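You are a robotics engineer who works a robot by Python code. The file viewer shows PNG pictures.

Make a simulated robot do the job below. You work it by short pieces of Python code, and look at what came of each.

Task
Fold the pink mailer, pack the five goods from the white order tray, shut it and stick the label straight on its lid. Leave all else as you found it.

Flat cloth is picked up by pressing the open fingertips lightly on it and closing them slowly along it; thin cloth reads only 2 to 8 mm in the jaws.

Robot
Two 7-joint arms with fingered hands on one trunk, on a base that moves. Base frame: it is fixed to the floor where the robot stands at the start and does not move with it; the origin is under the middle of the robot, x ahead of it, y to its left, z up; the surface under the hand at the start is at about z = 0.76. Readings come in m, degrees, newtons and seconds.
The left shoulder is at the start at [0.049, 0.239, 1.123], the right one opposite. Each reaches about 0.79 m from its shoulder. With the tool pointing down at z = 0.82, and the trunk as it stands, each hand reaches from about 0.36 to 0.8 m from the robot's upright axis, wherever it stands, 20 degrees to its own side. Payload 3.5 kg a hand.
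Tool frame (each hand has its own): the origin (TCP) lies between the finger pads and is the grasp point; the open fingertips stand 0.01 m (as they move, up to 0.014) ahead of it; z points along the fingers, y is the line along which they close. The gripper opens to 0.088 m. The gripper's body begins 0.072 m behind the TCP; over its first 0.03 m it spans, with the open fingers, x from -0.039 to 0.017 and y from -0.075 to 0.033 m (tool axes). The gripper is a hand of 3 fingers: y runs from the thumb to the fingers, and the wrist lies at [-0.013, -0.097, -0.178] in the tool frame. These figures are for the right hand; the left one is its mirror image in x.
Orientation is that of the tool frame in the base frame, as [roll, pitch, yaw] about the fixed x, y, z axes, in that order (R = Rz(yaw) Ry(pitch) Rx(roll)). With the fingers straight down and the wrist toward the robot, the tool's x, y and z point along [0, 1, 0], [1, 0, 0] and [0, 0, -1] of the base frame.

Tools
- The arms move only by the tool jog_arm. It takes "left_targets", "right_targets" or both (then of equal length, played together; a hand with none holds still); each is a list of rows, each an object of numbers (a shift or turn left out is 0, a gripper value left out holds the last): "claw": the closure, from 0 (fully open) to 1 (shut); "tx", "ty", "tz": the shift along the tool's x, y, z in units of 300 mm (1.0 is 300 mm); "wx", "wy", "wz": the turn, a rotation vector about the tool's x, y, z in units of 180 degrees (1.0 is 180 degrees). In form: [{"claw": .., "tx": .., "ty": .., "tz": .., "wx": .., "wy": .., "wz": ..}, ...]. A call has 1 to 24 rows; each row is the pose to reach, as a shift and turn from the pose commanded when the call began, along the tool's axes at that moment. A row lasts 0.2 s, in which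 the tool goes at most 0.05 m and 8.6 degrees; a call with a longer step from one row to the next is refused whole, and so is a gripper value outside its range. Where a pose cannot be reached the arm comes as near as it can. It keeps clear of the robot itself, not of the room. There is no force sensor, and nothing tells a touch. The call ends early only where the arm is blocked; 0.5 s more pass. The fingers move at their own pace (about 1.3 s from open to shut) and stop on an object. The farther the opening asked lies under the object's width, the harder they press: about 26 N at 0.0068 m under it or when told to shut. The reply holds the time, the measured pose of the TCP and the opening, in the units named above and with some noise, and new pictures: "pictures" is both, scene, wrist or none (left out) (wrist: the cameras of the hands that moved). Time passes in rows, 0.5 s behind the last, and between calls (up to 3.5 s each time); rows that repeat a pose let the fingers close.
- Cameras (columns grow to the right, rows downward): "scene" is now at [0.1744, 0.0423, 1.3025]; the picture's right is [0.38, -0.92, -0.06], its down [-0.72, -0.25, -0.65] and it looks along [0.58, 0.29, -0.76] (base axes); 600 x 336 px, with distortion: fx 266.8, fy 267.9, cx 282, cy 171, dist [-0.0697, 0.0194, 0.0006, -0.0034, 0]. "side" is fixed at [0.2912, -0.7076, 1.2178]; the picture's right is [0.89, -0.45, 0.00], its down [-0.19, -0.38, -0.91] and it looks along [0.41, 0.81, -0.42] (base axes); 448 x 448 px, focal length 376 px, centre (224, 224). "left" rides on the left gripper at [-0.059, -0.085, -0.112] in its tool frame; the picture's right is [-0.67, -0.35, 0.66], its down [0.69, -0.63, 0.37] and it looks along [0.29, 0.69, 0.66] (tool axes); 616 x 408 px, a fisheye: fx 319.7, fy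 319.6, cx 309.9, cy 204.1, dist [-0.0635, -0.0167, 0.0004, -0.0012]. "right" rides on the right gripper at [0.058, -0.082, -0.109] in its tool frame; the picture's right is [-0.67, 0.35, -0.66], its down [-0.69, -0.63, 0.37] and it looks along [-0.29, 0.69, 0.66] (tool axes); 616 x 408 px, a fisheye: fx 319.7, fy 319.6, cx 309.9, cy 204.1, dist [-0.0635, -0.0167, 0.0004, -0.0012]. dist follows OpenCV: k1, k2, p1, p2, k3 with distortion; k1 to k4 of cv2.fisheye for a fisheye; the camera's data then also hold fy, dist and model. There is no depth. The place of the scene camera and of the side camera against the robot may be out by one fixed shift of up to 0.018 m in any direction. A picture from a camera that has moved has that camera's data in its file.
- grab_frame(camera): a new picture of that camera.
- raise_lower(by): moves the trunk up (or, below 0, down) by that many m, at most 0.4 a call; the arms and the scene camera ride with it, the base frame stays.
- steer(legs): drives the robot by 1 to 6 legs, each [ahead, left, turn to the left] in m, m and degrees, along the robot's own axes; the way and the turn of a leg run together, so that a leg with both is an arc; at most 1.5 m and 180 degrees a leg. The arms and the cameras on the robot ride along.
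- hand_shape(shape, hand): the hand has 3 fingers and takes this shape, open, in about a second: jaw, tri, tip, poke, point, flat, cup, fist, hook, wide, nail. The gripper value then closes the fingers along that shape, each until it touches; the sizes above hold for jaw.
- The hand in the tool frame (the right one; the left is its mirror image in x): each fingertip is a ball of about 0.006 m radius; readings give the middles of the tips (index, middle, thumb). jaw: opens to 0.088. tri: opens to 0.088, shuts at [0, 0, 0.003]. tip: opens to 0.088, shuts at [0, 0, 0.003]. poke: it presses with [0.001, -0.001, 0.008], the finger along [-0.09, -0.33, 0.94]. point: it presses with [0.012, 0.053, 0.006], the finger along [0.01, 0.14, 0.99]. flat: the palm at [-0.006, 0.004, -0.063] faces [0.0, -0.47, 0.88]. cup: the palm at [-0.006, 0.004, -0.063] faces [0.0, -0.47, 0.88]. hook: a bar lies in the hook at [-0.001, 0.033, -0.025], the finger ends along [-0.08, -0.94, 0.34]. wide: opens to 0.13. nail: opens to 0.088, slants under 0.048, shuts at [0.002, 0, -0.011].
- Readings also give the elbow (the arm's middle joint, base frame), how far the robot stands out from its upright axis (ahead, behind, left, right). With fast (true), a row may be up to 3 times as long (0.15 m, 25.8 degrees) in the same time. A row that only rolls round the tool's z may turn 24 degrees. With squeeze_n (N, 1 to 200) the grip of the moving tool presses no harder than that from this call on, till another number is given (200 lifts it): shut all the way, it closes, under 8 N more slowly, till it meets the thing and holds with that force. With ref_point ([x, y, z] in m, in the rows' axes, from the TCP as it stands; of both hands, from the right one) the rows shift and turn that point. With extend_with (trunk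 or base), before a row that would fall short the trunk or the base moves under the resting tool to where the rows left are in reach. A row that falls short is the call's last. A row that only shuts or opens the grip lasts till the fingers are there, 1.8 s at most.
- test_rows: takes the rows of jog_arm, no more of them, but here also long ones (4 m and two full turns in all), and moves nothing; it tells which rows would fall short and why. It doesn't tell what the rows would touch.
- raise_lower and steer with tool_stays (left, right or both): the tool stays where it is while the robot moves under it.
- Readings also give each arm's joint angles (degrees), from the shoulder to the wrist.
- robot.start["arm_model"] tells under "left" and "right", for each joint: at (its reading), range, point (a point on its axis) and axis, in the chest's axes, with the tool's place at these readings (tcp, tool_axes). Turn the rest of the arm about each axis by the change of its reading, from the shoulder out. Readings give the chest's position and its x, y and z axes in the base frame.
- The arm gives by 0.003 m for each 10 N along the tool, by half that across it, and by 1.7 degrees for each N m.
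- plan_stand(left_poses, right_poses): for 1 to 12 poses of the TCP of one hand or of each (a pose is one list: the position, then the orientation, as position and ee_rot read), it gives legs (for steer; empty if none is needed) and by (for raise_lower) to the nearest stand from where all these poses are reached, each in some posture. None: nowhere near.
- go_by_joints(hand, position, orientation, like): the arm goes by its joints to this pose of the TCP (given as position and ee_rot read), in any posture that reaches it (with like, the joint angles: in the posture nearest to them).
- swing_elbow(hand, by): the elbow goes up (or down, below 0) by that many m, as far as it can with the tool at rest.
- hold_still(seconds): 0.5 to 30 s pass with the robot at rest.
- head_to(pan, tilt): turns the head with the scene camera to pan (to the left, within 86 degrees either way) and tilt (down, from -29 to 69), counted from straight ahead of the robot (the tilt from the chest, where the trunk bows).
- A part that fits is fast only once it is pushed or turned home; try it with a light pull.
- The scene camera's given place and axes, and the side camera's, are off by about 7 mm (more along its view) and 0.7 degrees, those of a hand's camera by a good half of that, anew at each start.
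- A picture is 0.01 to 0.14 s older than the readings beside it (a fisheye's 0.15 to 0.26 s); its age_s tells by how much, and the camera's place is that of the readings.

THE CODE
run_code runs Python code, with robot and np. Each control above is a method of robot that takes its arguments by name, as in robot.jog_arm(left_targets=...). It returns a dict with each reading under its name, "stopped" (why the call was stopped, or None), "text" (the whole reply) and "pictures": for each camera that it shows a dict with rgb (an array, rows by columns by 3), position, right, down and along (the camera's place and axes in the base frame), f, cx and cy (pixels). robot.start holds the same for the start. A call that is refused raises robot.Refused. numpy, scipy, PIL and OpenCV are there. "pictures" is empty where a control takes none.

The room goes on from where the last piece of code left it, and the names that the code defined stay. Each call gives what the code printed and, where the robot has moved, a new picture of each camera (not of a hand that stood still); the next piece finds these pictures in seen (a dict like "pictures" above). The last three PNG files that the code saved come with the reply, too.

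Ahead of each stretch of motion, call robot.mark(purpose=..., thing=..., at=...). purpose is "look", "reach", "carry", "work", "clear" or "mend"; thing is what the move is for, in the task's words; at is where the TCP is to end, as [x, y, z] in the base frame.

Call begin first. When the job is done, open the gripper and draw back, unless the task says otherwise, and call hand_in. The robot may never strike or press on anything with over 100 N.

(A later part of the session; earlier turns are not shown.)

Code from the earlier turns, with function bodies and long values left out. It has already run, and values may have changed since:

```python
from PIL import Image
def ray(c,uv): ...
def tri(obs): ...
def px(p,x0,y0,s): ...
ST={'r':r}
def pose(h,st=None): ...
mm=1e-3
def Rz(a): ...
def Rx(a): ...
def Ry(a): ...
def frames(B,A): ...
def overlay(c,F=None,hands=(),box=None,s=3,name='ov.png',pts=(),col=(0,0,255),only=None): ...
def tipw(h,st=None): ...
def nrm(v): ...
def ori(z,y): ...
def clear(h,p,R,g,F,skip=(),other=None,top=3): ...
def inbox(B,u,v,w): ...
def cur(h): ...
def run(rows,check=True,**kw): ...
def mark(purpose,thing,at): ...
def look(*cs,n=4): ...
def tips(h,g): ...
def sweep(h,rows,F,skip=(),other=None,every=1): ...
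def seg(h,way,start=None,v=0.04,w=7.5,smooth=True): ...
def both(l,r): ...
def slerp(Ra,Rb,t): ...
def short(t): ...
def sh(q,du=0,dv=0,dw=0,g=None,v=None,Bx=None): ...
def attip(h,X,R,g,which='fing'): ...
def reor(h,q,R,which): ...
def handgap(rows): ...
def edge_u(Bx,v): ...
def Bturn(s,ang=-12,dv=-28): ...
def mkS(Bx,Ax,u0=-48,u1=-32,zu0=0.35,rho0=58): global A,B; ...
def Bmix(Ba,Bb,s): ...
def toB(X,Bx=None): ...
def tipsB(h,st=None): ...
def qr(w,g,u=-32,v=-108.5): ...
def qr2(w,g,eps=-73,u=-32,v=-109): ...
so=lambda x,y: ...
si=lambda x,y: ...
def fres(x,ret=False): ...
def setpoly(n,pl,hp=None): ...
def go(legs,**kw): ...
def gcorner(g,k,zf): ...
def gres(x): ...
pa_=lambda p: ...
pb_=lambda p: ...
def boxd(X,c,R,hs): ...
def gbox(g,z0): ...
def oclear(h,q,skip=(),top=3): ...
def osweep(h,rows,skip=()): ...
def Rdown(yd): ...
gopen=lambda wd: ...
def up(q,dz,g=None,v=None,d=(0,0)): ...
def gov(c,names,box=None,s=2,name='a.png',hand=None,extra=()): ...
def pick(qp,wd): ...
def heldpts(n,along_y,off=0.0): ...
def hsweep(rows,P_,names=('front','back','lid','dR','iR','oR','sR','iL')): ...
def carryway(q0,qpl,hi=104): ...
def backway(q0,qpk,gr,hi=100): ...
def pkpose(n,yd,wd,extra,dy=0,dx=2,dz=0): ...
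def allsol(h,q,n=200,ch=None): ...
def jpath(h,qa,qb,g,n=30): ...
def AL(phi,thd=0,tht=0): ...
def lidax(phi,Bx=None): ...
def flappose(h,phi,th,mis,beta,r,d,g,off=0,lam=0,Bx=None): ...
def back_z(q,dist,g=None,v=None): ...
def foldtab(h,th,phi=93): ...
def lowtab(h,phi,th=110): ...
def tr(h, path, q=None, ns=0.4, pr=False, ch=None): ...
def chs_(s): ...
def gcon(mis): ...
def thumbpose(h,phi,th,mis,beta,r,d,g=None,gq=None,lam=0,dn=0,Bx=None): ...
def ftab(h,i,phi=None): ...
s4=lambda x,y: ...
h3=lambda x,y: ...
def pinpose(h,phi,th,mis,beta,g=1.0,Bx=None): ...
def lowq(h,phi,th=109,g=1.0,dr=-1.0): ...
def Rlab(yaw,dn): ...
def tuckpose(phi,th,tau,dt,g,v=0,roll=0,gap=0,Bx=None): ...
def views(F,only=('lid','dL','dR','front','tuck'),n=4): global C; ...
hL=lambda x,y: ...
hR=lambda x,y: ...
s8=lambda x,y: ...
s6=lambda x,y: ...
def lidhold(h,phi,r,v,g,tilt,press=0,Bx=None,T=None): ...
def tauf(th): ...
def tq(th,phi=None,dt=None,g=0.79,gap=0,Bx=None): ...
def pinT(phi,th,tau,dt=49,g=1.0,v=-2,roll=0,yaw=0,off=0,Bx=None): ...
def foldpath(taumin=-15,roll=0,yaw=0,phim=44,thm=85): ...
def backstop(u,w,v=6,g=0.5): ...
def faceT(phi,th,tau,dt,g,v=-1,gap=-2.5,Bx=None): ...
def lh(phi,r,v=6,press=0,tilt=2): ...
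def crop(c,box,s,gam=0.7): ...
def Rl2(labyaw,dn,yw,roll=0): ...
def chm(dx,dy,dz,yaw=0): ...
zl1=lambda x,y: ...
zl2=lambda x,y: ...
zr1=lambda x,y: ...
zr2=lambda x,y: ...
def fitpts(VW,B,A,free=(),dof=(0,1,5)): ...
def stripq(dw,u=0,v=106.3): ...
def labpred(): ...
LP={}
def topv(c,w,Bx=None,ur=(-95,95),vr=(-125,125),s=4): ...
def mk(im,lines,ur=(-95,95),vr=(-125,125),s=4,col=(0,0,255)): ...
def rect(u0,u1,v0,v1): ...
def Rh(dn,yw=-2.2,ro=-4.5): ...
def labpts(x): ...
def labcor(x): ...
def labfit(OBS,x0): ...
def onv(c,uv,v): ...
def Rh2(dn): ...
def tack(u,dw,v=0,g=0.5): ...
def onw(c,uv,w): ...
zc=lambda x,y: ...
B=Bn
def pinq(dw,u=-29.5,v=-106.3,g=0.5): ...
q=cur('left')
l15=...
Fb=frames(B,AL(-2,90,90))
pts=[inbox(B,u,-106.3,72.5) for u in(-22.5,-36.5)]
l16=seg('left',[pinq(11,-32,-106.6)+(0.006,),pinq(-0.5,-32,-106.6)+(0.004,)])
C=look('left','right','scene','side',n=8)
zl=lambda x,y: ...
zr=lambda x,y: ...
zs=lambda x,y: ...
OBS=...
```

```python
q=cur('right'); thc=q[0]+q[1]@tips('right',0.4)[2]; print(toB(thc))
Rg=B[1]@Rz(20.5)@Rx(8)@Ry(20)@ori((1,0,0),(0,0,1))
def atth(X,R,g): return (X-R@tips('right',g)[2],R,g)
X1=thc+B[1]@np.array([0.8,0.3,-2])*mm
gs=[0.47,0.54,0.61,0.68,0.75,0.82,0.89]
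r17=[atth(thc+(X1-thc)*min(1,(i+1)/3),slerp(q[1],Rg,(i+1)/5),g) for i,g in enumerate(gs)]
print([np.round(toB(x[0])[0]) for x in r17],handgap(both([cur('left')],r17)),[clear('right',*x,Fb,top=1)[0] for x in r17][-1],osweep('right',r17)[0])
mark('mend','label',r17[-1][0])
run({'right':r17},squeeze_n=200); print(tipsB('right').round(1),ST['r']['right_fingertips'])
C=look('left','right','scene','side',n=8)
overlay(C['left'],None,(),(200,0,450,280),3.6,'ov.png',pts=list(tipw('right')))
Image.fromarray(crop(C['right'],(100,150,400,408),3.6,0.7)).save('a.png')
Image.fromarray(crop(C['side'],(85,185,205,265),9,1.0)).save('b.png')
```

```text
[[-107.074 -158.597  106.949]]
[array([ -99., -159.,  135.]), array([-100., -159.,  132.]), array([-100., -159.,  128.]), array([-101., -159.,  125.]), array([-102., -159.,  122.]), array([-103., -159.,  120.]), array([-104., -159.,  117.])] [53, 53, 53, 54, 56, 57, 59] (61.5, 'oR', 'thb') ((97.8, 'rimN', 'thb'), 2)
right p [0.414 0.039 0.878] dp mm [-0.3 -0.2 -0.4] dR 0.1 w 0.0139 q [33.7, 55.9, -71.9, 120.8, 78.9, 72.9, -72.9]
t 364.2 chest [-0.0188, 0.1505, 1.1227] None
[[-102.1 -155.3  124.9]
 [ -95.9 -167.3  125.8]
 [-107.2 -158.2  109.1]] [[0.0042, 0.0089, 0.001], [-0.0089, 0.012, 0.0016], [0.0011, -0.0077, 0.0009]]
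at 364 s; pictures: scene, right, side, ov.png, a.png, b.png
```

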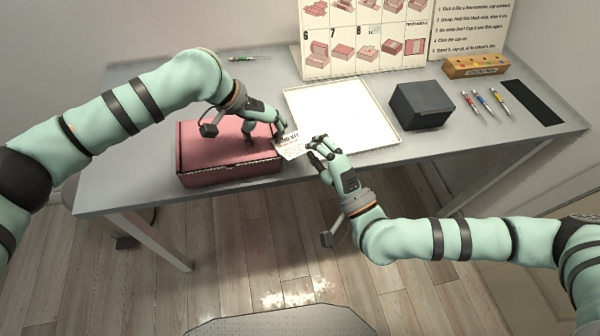

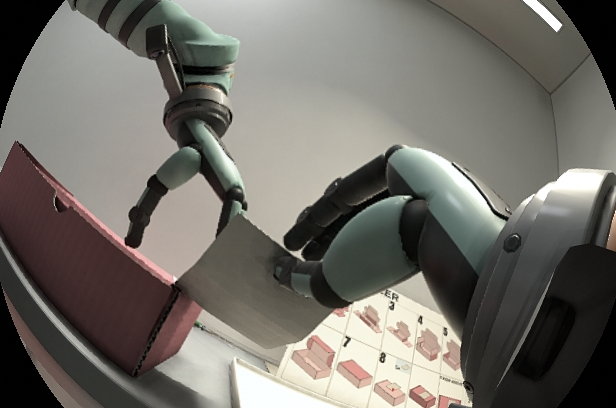

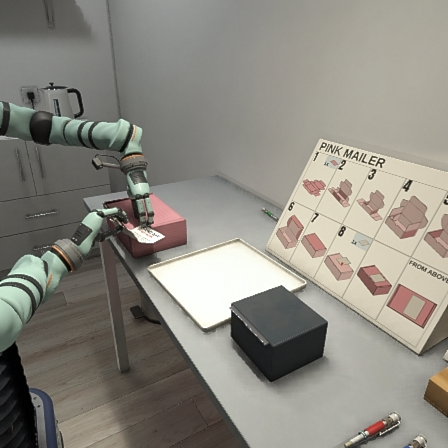

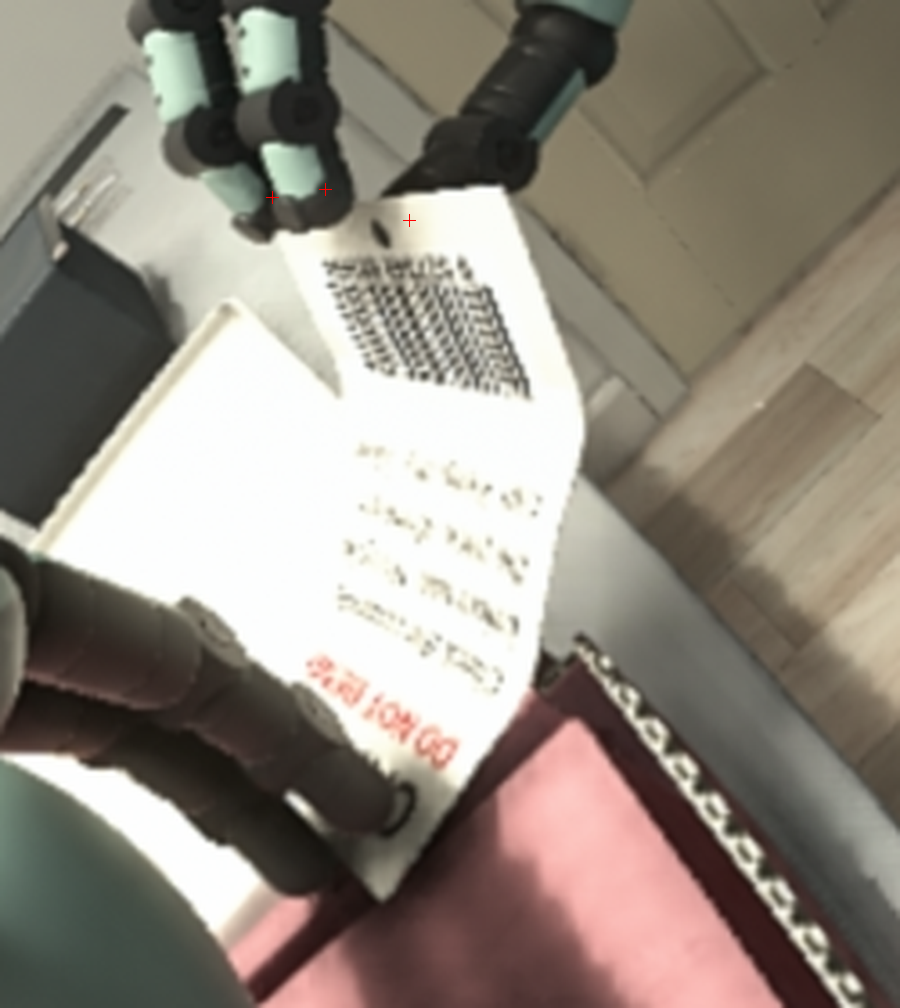

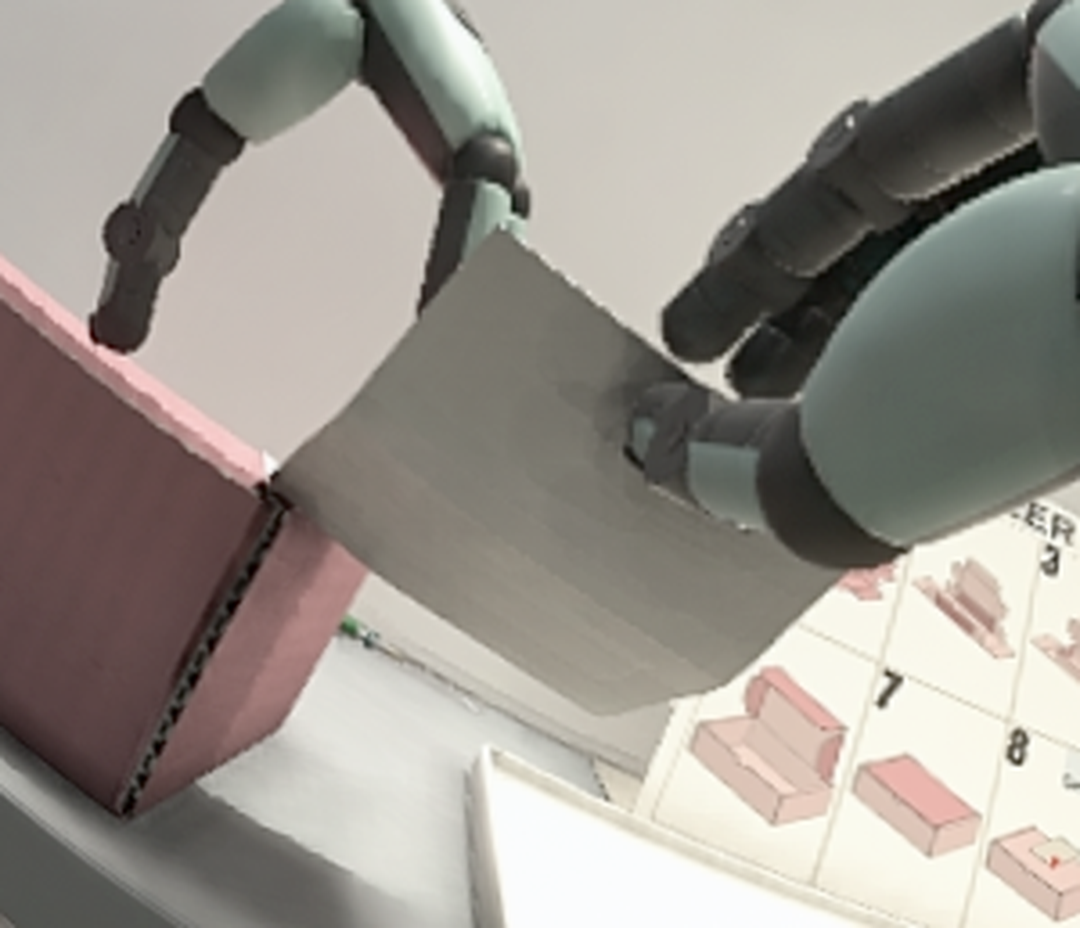

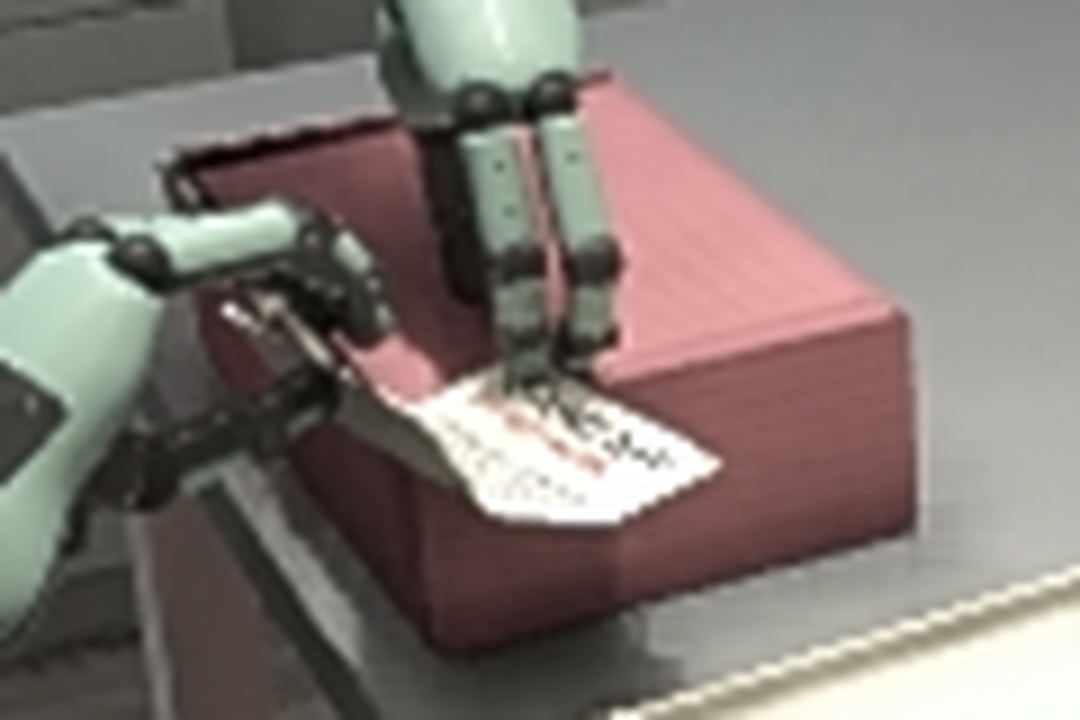

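```python
q=cur('right'); qc=(q[0]-q[1][:,1]*0.002,q[1],1.0)
mark('mend','label',qc[0])
run({'right':[qc,qc,qc]},squeeze_n=15); print(tipsB('right').round(1),ST['r']['right_fingertips'])
C=look('left','right','scene','side',n=8)
overlay(C['left'],None,(),(200,0,450,280),3.6,'ov.png',pts=list(tipw('right')))
Image.fromarray(crop(C['right'],(100,150,400,408),3.6,0.7)).save('a.png')
Image.fromarray(crop(C['side'],(85,185,205,265),9,1.0)).save('b.png')
```

```text
right p [0.413 0.038 0.877] dp mm [-0.4 -0.4  1. ] dR 0.3 w 0.0085 q [33.6, 55.9, -71.9, 120.5, 78.6, 72.9, -72.6]
t 365.3 chest [-0.0185, 0.1505, 1.1227] None
[[-103.  -154.6  122.6]
 [ -97.  -166.7  122.6]
 [-106.6 -159.   111.5]] [[0.0048, 0.0071, 0.0018], [-0.0085, 0.0094, 0.0025], [0.0004, -0.0045, 0.0008]]
at 365 s; pictures: scene, right, side, ov.png, a.png, b.png
```

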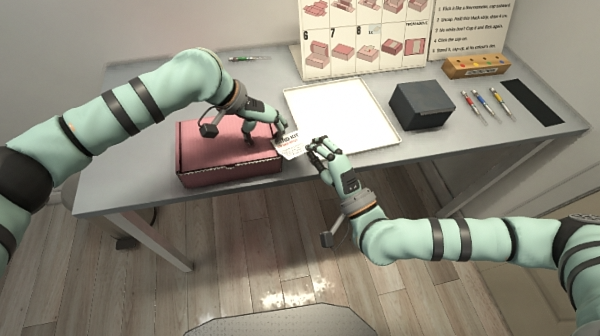

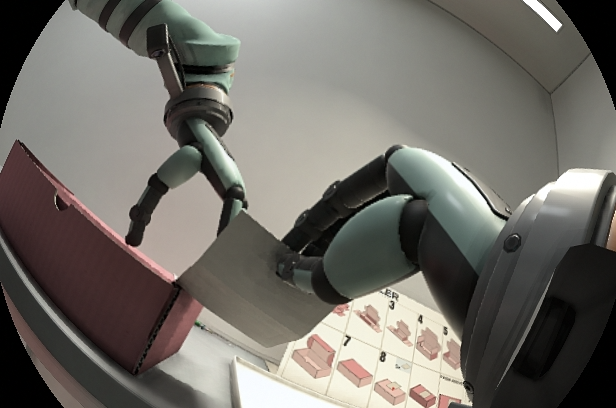

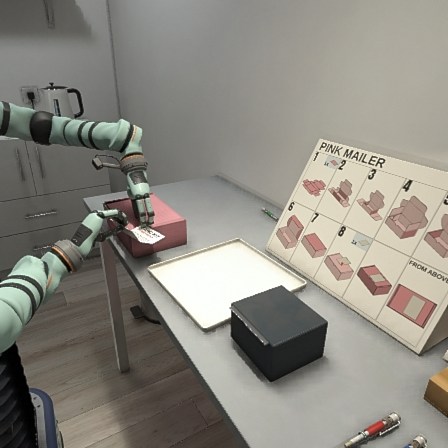

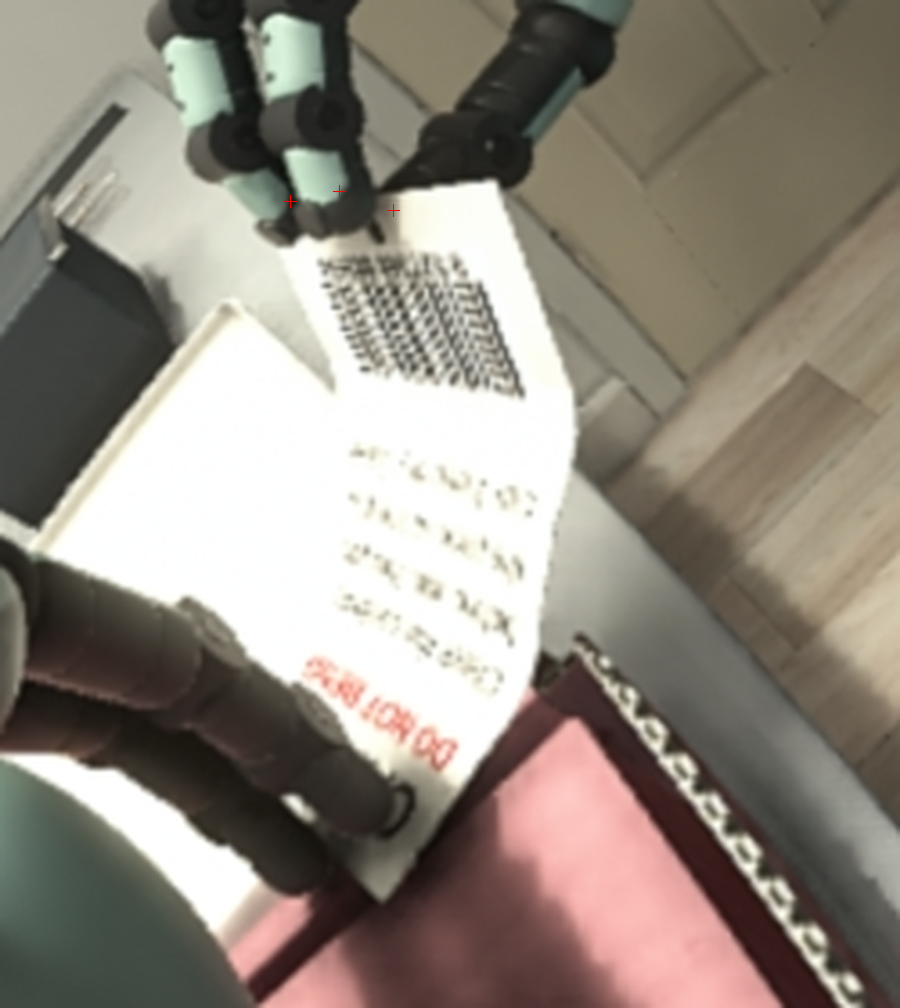

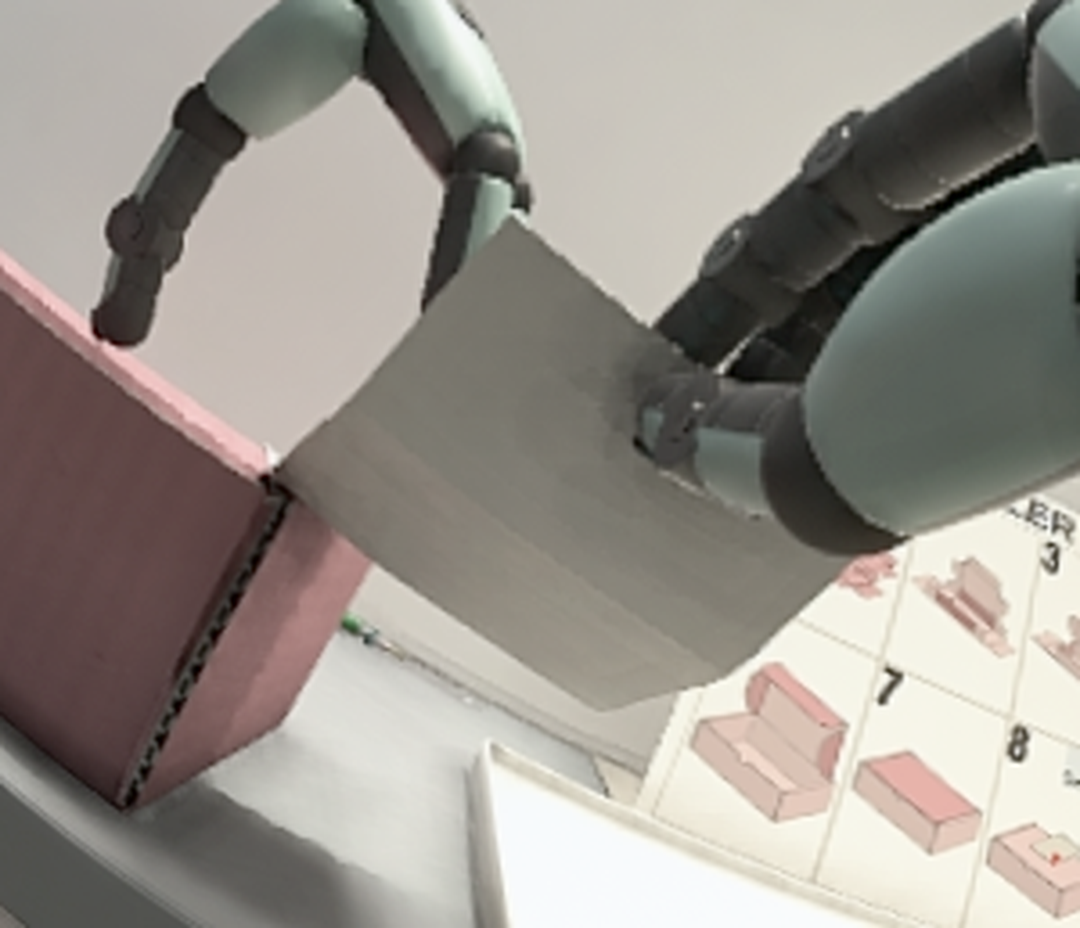

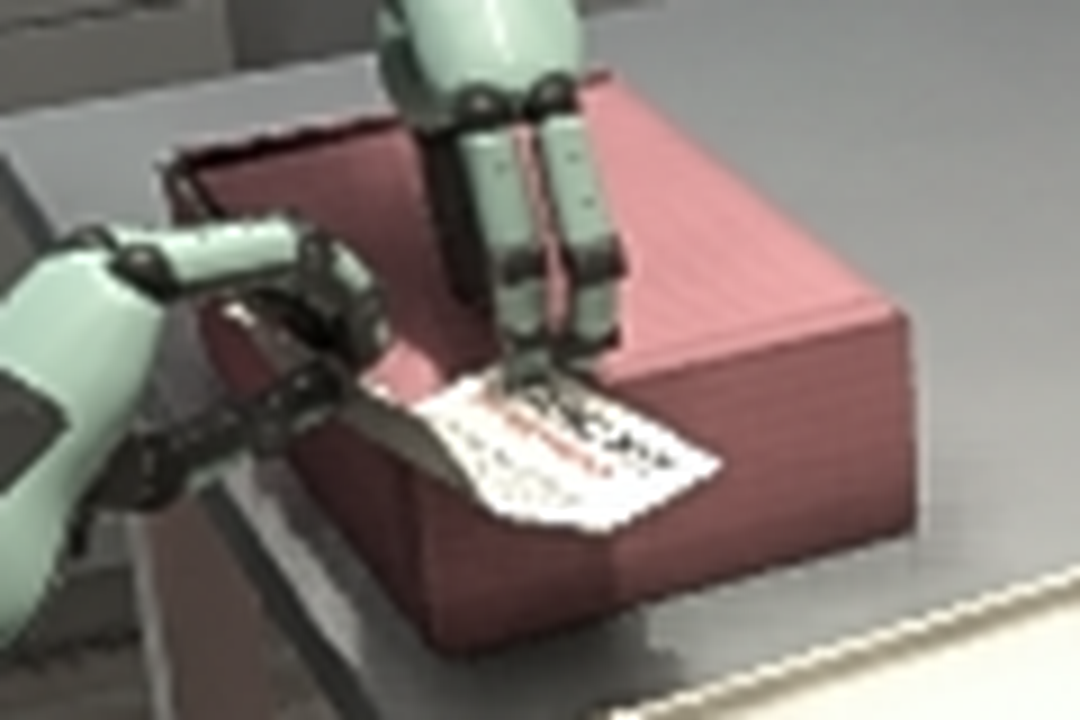

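```python
l18=seg('left',[pinq(9,-32,-106.6)+(0.004,)])
mark('mend','label',l18[-1][0])
run(both(l18,[cur('right')])); print(tipsB('right').round(1),ST['r']['right_fingertips'])
C=look('left','right','scene','side',n=8)
overlay(C['left'],None,(),(200,0,450,300),3.4,'ov.png',pts=list(tipw('right')))
Image.fromarray(crop(C['right'],(100,150,400,408),3.6,0.7)).save('a.png')
Image.fromarray(crop(C['side'],(85,185,205,265),9,1.0)).save('b.png')
```

```text
left p [0.481 0.125 0.852] dp mm [2.8 0.6 0.3] dR 0.3 w 0.0442 q [73.3, 31.3, -58.5, 81.3, 105.4, -70.9, -10.4]
right p [0.413 0.038 0.877] dp mm [-0.3 -0.4  1. ] dR 0.1 w 0.0039 q [33.6, 55.9, -71.9, 120.6, 78.6, 72.9, -72.6]
t 366.4 chest [-0.0183, 0.1505, 1.1227] None
[[-103.3 -155.1  120.5]
 [ -97.4 -167.2  120.5]
 [-105.9 -159.9  112.7]] [[0.0042, 0.005, 0.002], [-0.0091, 0.0072, 0.0026], [-0.0005, -0.0031, 0.0006]]
at 366 s; pictures: scene, right, left, side, ov.png, a.png, b.png
```

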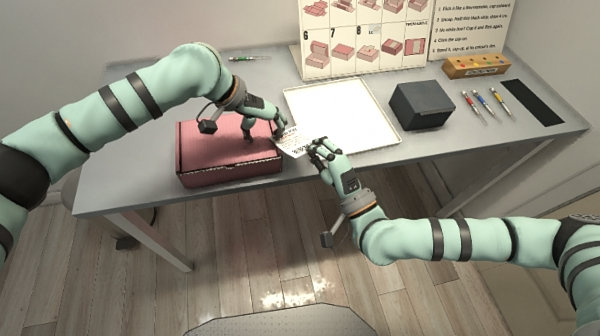

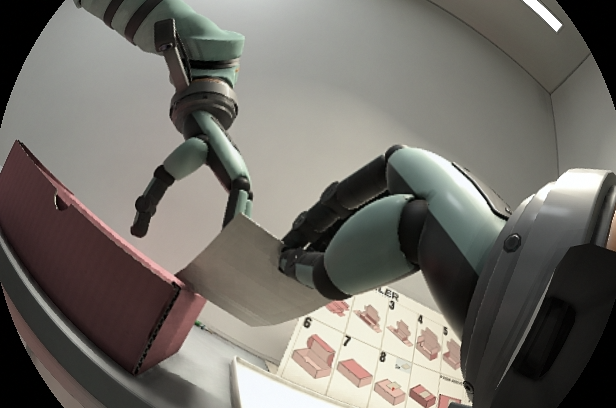

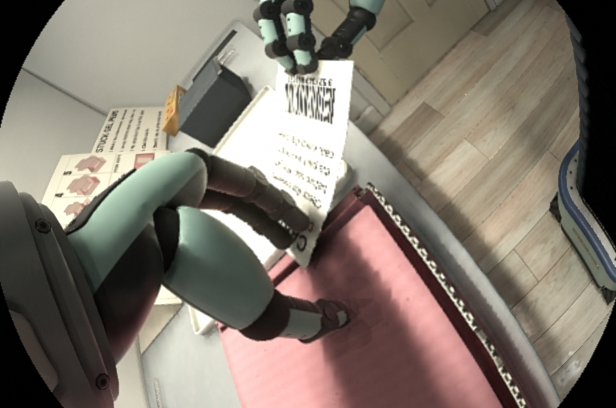

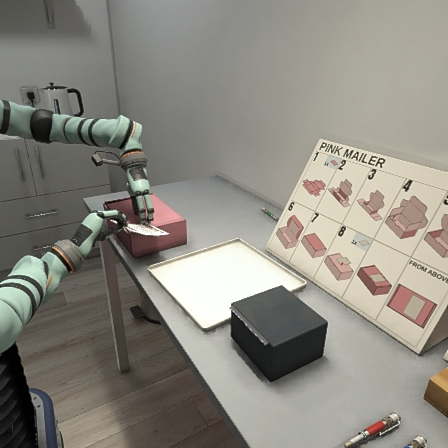

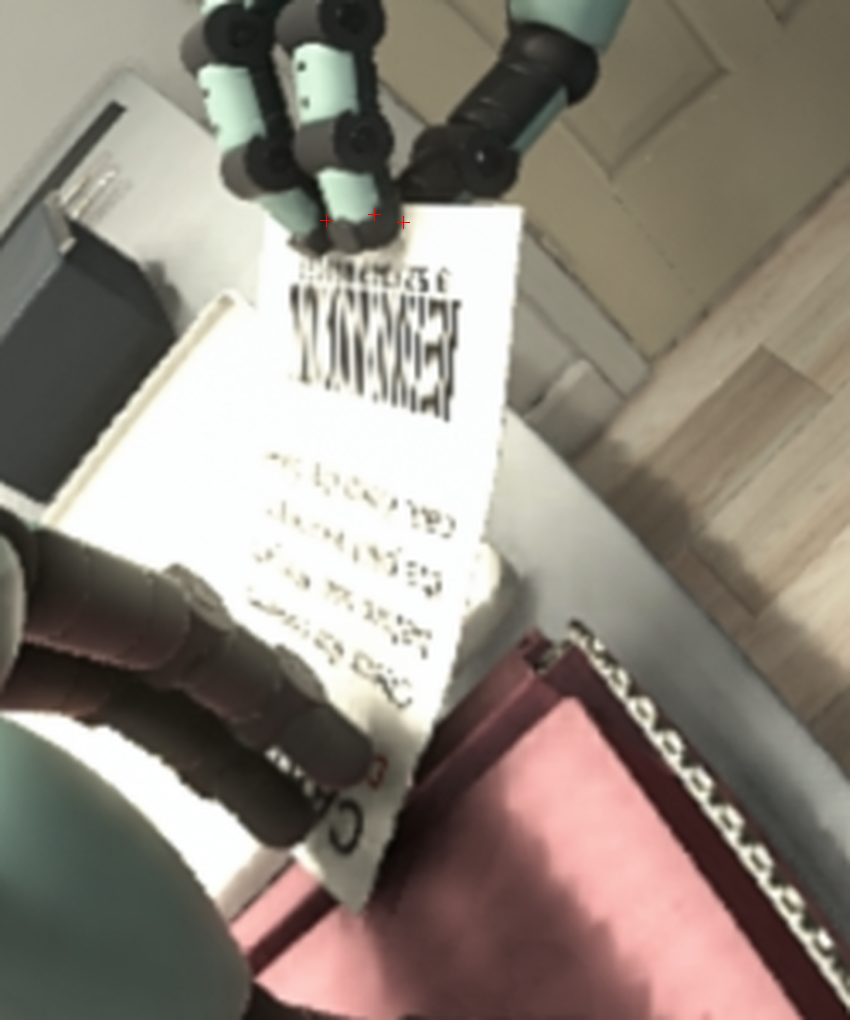

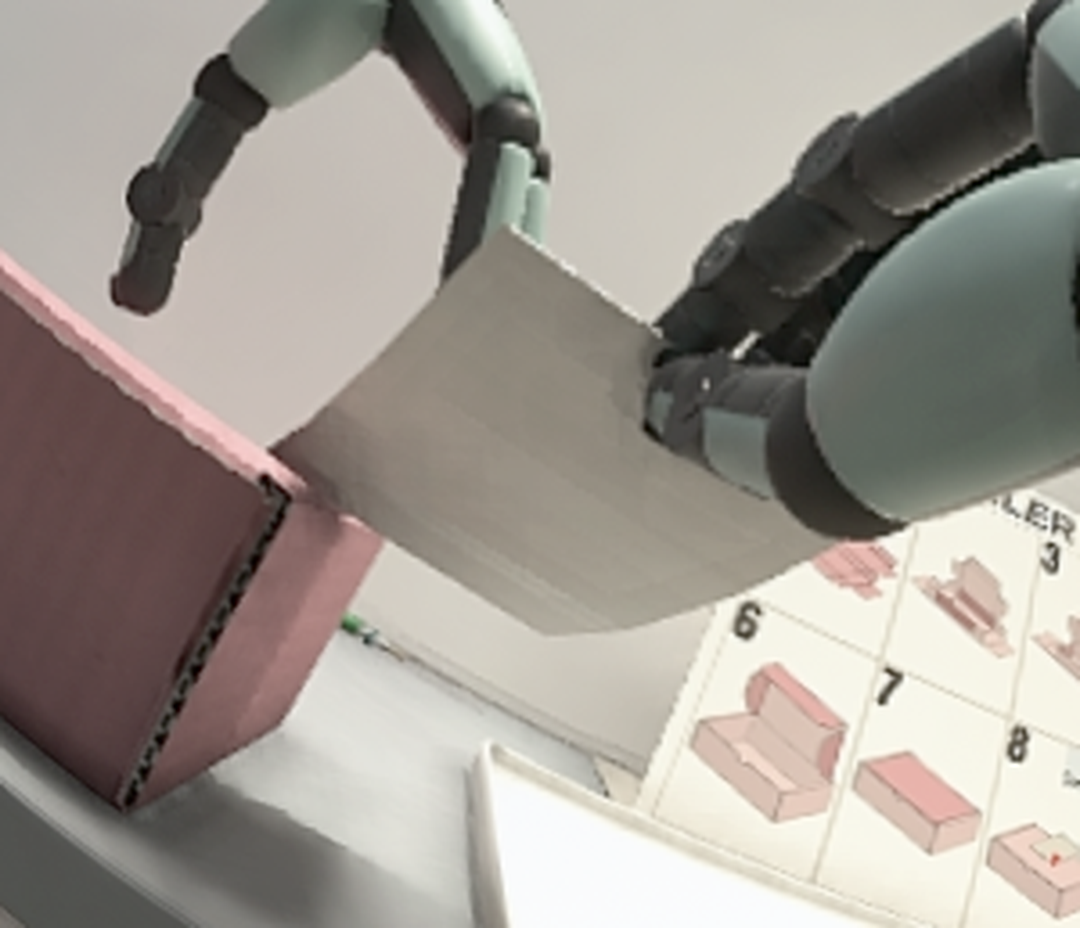

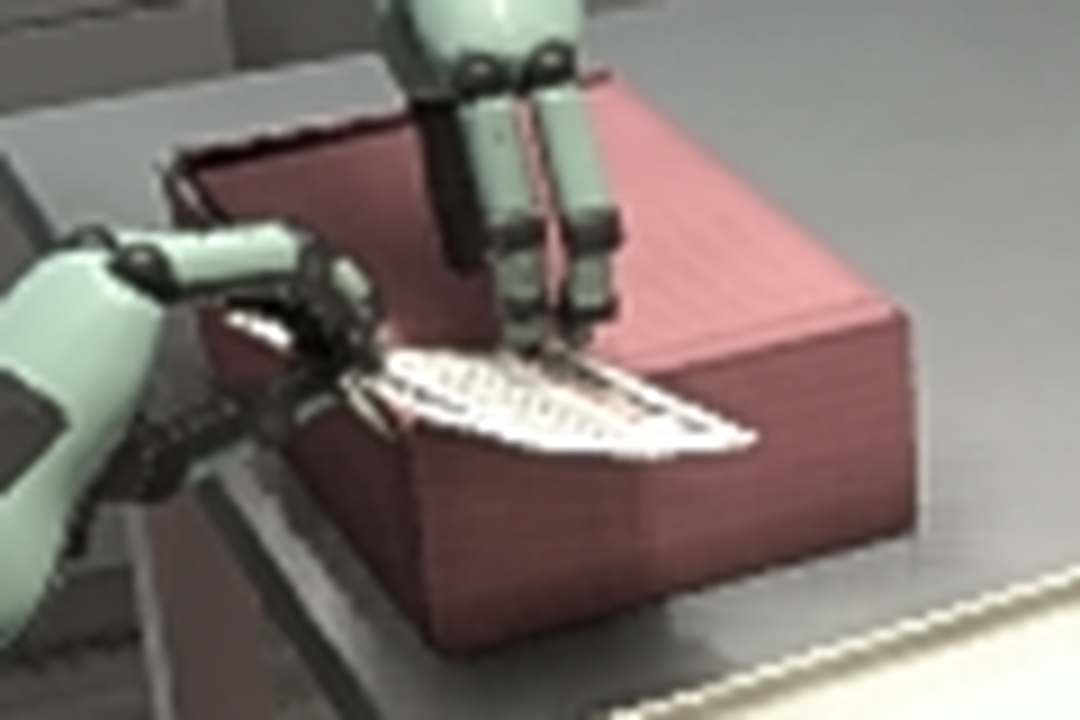

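```python
zl=lambda x,y:px((x,y),200,0,3.4); zr=lambda x,y:px((x,y),100,150,3.6); zs=lambda x,y:px((x,y),85,185,9)
OBS={'nL':[(C['left'],zl(524,207)),(C['right'],zr(507,227)),(C['side'],zs(224,316))],'fR':[(C['right'],zr(548,634)),(C['side'],zs(758,437))],'fL':[(C['left'],zl(359,914))]}
for n,o in OBS.items():
    if len(o)>1: X,e=tri(o); LP[n]=toB(X)[0]; print(n,LP[n].round(1),e)
print(onw(C['left'],zl(359,914),73))
p,R=pose('right'); Cr=C['right']; print('tips',tipsB('right').round(1))
d1=ray(Cr,zr(507,227))[0]; d2=ray(Cr,zr(650,335))[0]; npl=nrm(np.cross(d1,d2)); nt=R.T@npl; c0=R.T@(Cr['position']-p)
for y in (0.0005,0.002):
  for x in (0.004,0,-0.009): print('edge z in tool at x,y',x,y,round((c0@nt-nt[0]*x-nt[1]*y)/nt[2]/mm,1))
Image.fromarray(crop(C['right'],(250,215,340,305),11,0.5)).save('a.png')
Image.fromarray(crop(C['left'],(265,30,365,110),10,0.7)).save('ov.png')
```

```text
nL [-117.8 -127.3  117.7] [array([-0.4,  0.5]), array([ 0.2, -0.6]), array([-0.1,  0.1])]
fR [   3.4 -163.5   69.6] [array([ 0. , -0.5]), array([0. , 0.2])]
[-19.152 -91.232  73.   ]
tips [[-103.3 -155.1  120.5]
 [ -97.4 -167.2  120.5]
 [-105.9 -159.9  112.7]]
edge z in tool at x,y 0.004 0.0005 0.6
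edge z in tool at x,y 0 0.0005 -0.2
edge z in tool at x,y -0.009 0.0005 -1.8
edge z in tool at x,y 0.004 0.002 2.7
edge z in tool at x,y 0 0.002 2.0
edge z in tool at x,y -0.009 0.002 0.3
at 366 s; pictures: a.png, ov.png
```

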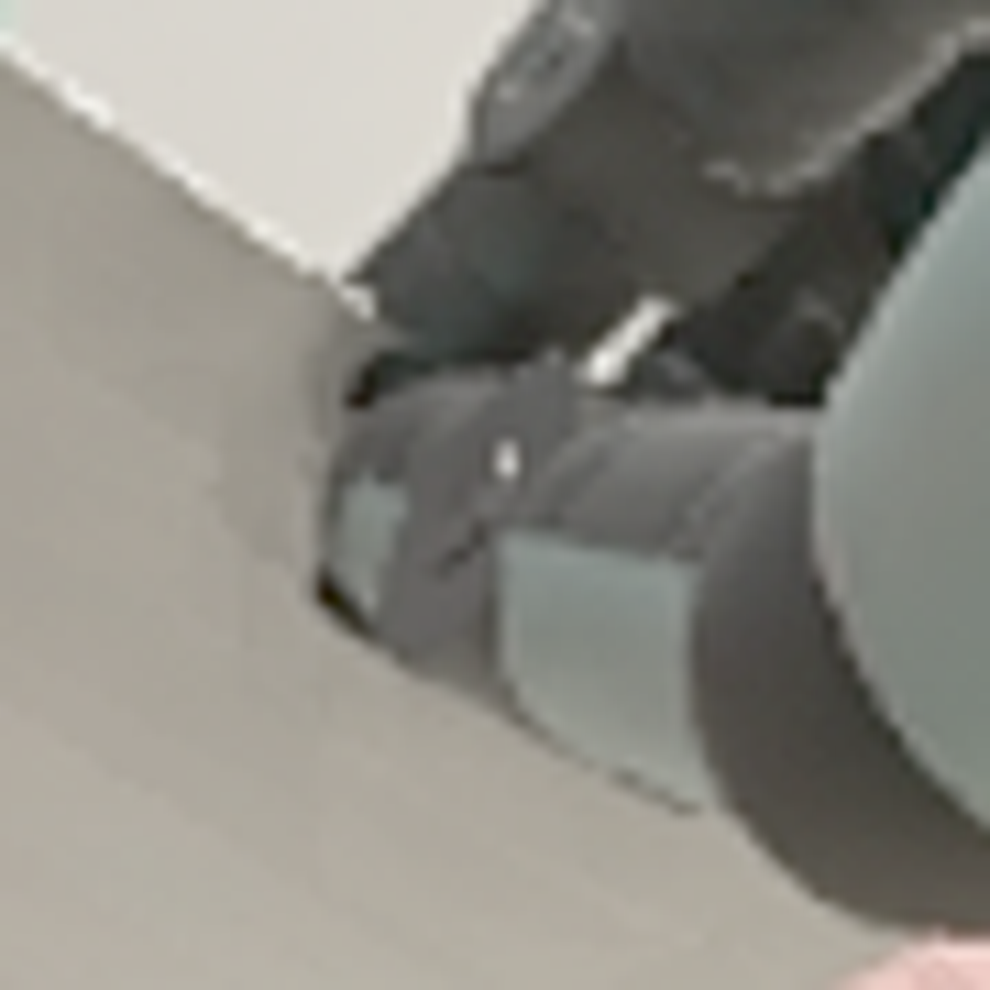

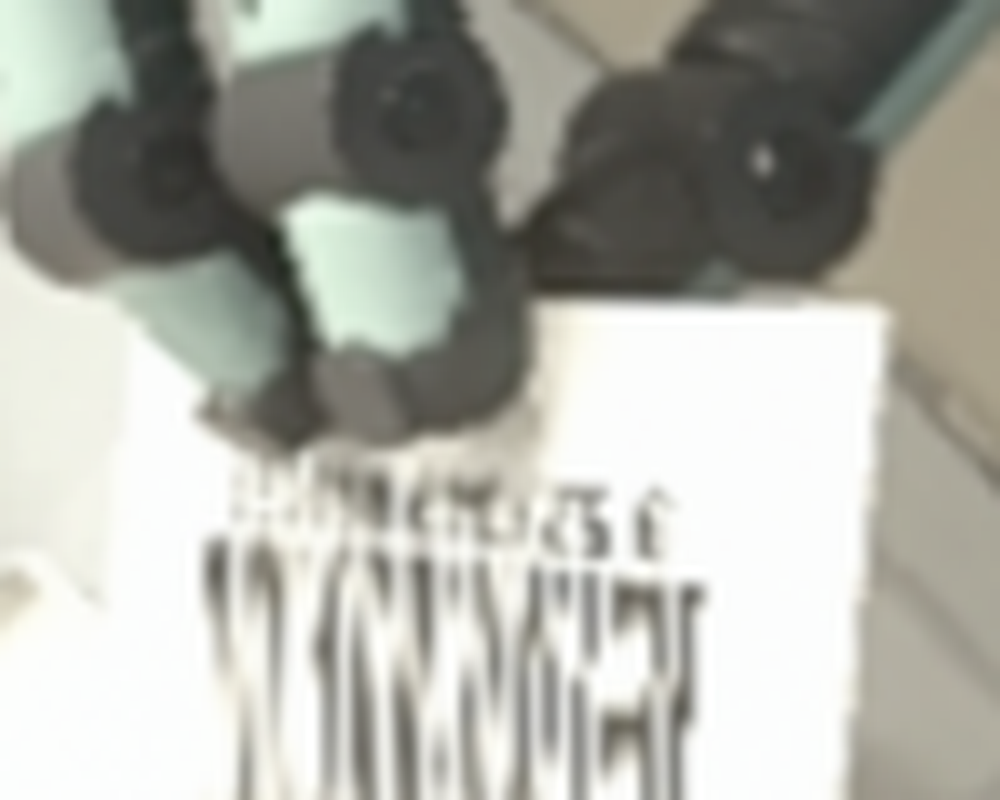

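```python
def Rh3(dn,yw=3.0,ro=5.4): return B[1]@Rz(yw)@Rx(ro)@Ry(dn)@ori((1,0,0),(0,0,1))
ql=cur('left'); q=cur('right')
l19=seg('left',[sh(ql,12,12,28)+(0.02,),tack(42,70,25)+(0.03,)])
r19=[q]+seg('right',[(inbox(B,-90,-112,121),Rh3(15,14),1.0,0.016),(inbox(B,-62,-45,129),Rh3(5,6),1.0,0.022),(inbox(B,-45.5,3,126),Rh3(0),1.0,0.016)])
rows=both(l19,r19); print(len(l19),len(r19),handgap(rows),sweep('right',rows,Fb)[0])
mark('mend','label',r19[-1][0])
run(rows); print(tipsB('right').round(1),ST['r']['right_fingertips'])
C=look('left','right','scene','side',n=8)
Image.fromarray(crop(C['left'],(280,0,616,330),3,1.0)).save('ov.png')
Image.fromarray(np.vstack([crop(C['side'],(95,170,205,245),9,1.0),crop(C['scene'],(170,95,280,175),9,1.0)])).save('b.png')
Image.fromarray(crop(C['right'],(100,150,400,408),3.4,0.7)).save('a.png')
```

```text
6 11 [71, 74, 82, 93, 107, 122, 105, 92, 83, 77, 73] ((32.7, 'front', 'thb'), 10)
left p [0.548 0.234 0.909] dp mm [ 0.2  0.  -1. ] dR 0.3 w 0.0442 q [75.8, 41.2, -51.4, 72.5, 119.5, -80.7, -18.7]
right p [0.461 0.205 0.887] dp mm [0.7 0.1 0. ] dR 0.2 w 0.002 q [38.0, 7.8, -65.7, 78.5, 50.1, 91.7, -90.1]
t 369.6 chest [-0.0194, 0.1524, 1.1222] None
[[-43.4   5.3 130.4]
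 [-41.5  -6.7 130.5]
 [-44.2   2.9 122.9]] [[0.0026, 0.0042, 0.0015], [-0.0094, 0.0054, 0.0028], [-0.0005, -0.0031, 0.0006]]
at 370 s; pictures: scene, right, left, side, ov.png, b.png, a.png
```

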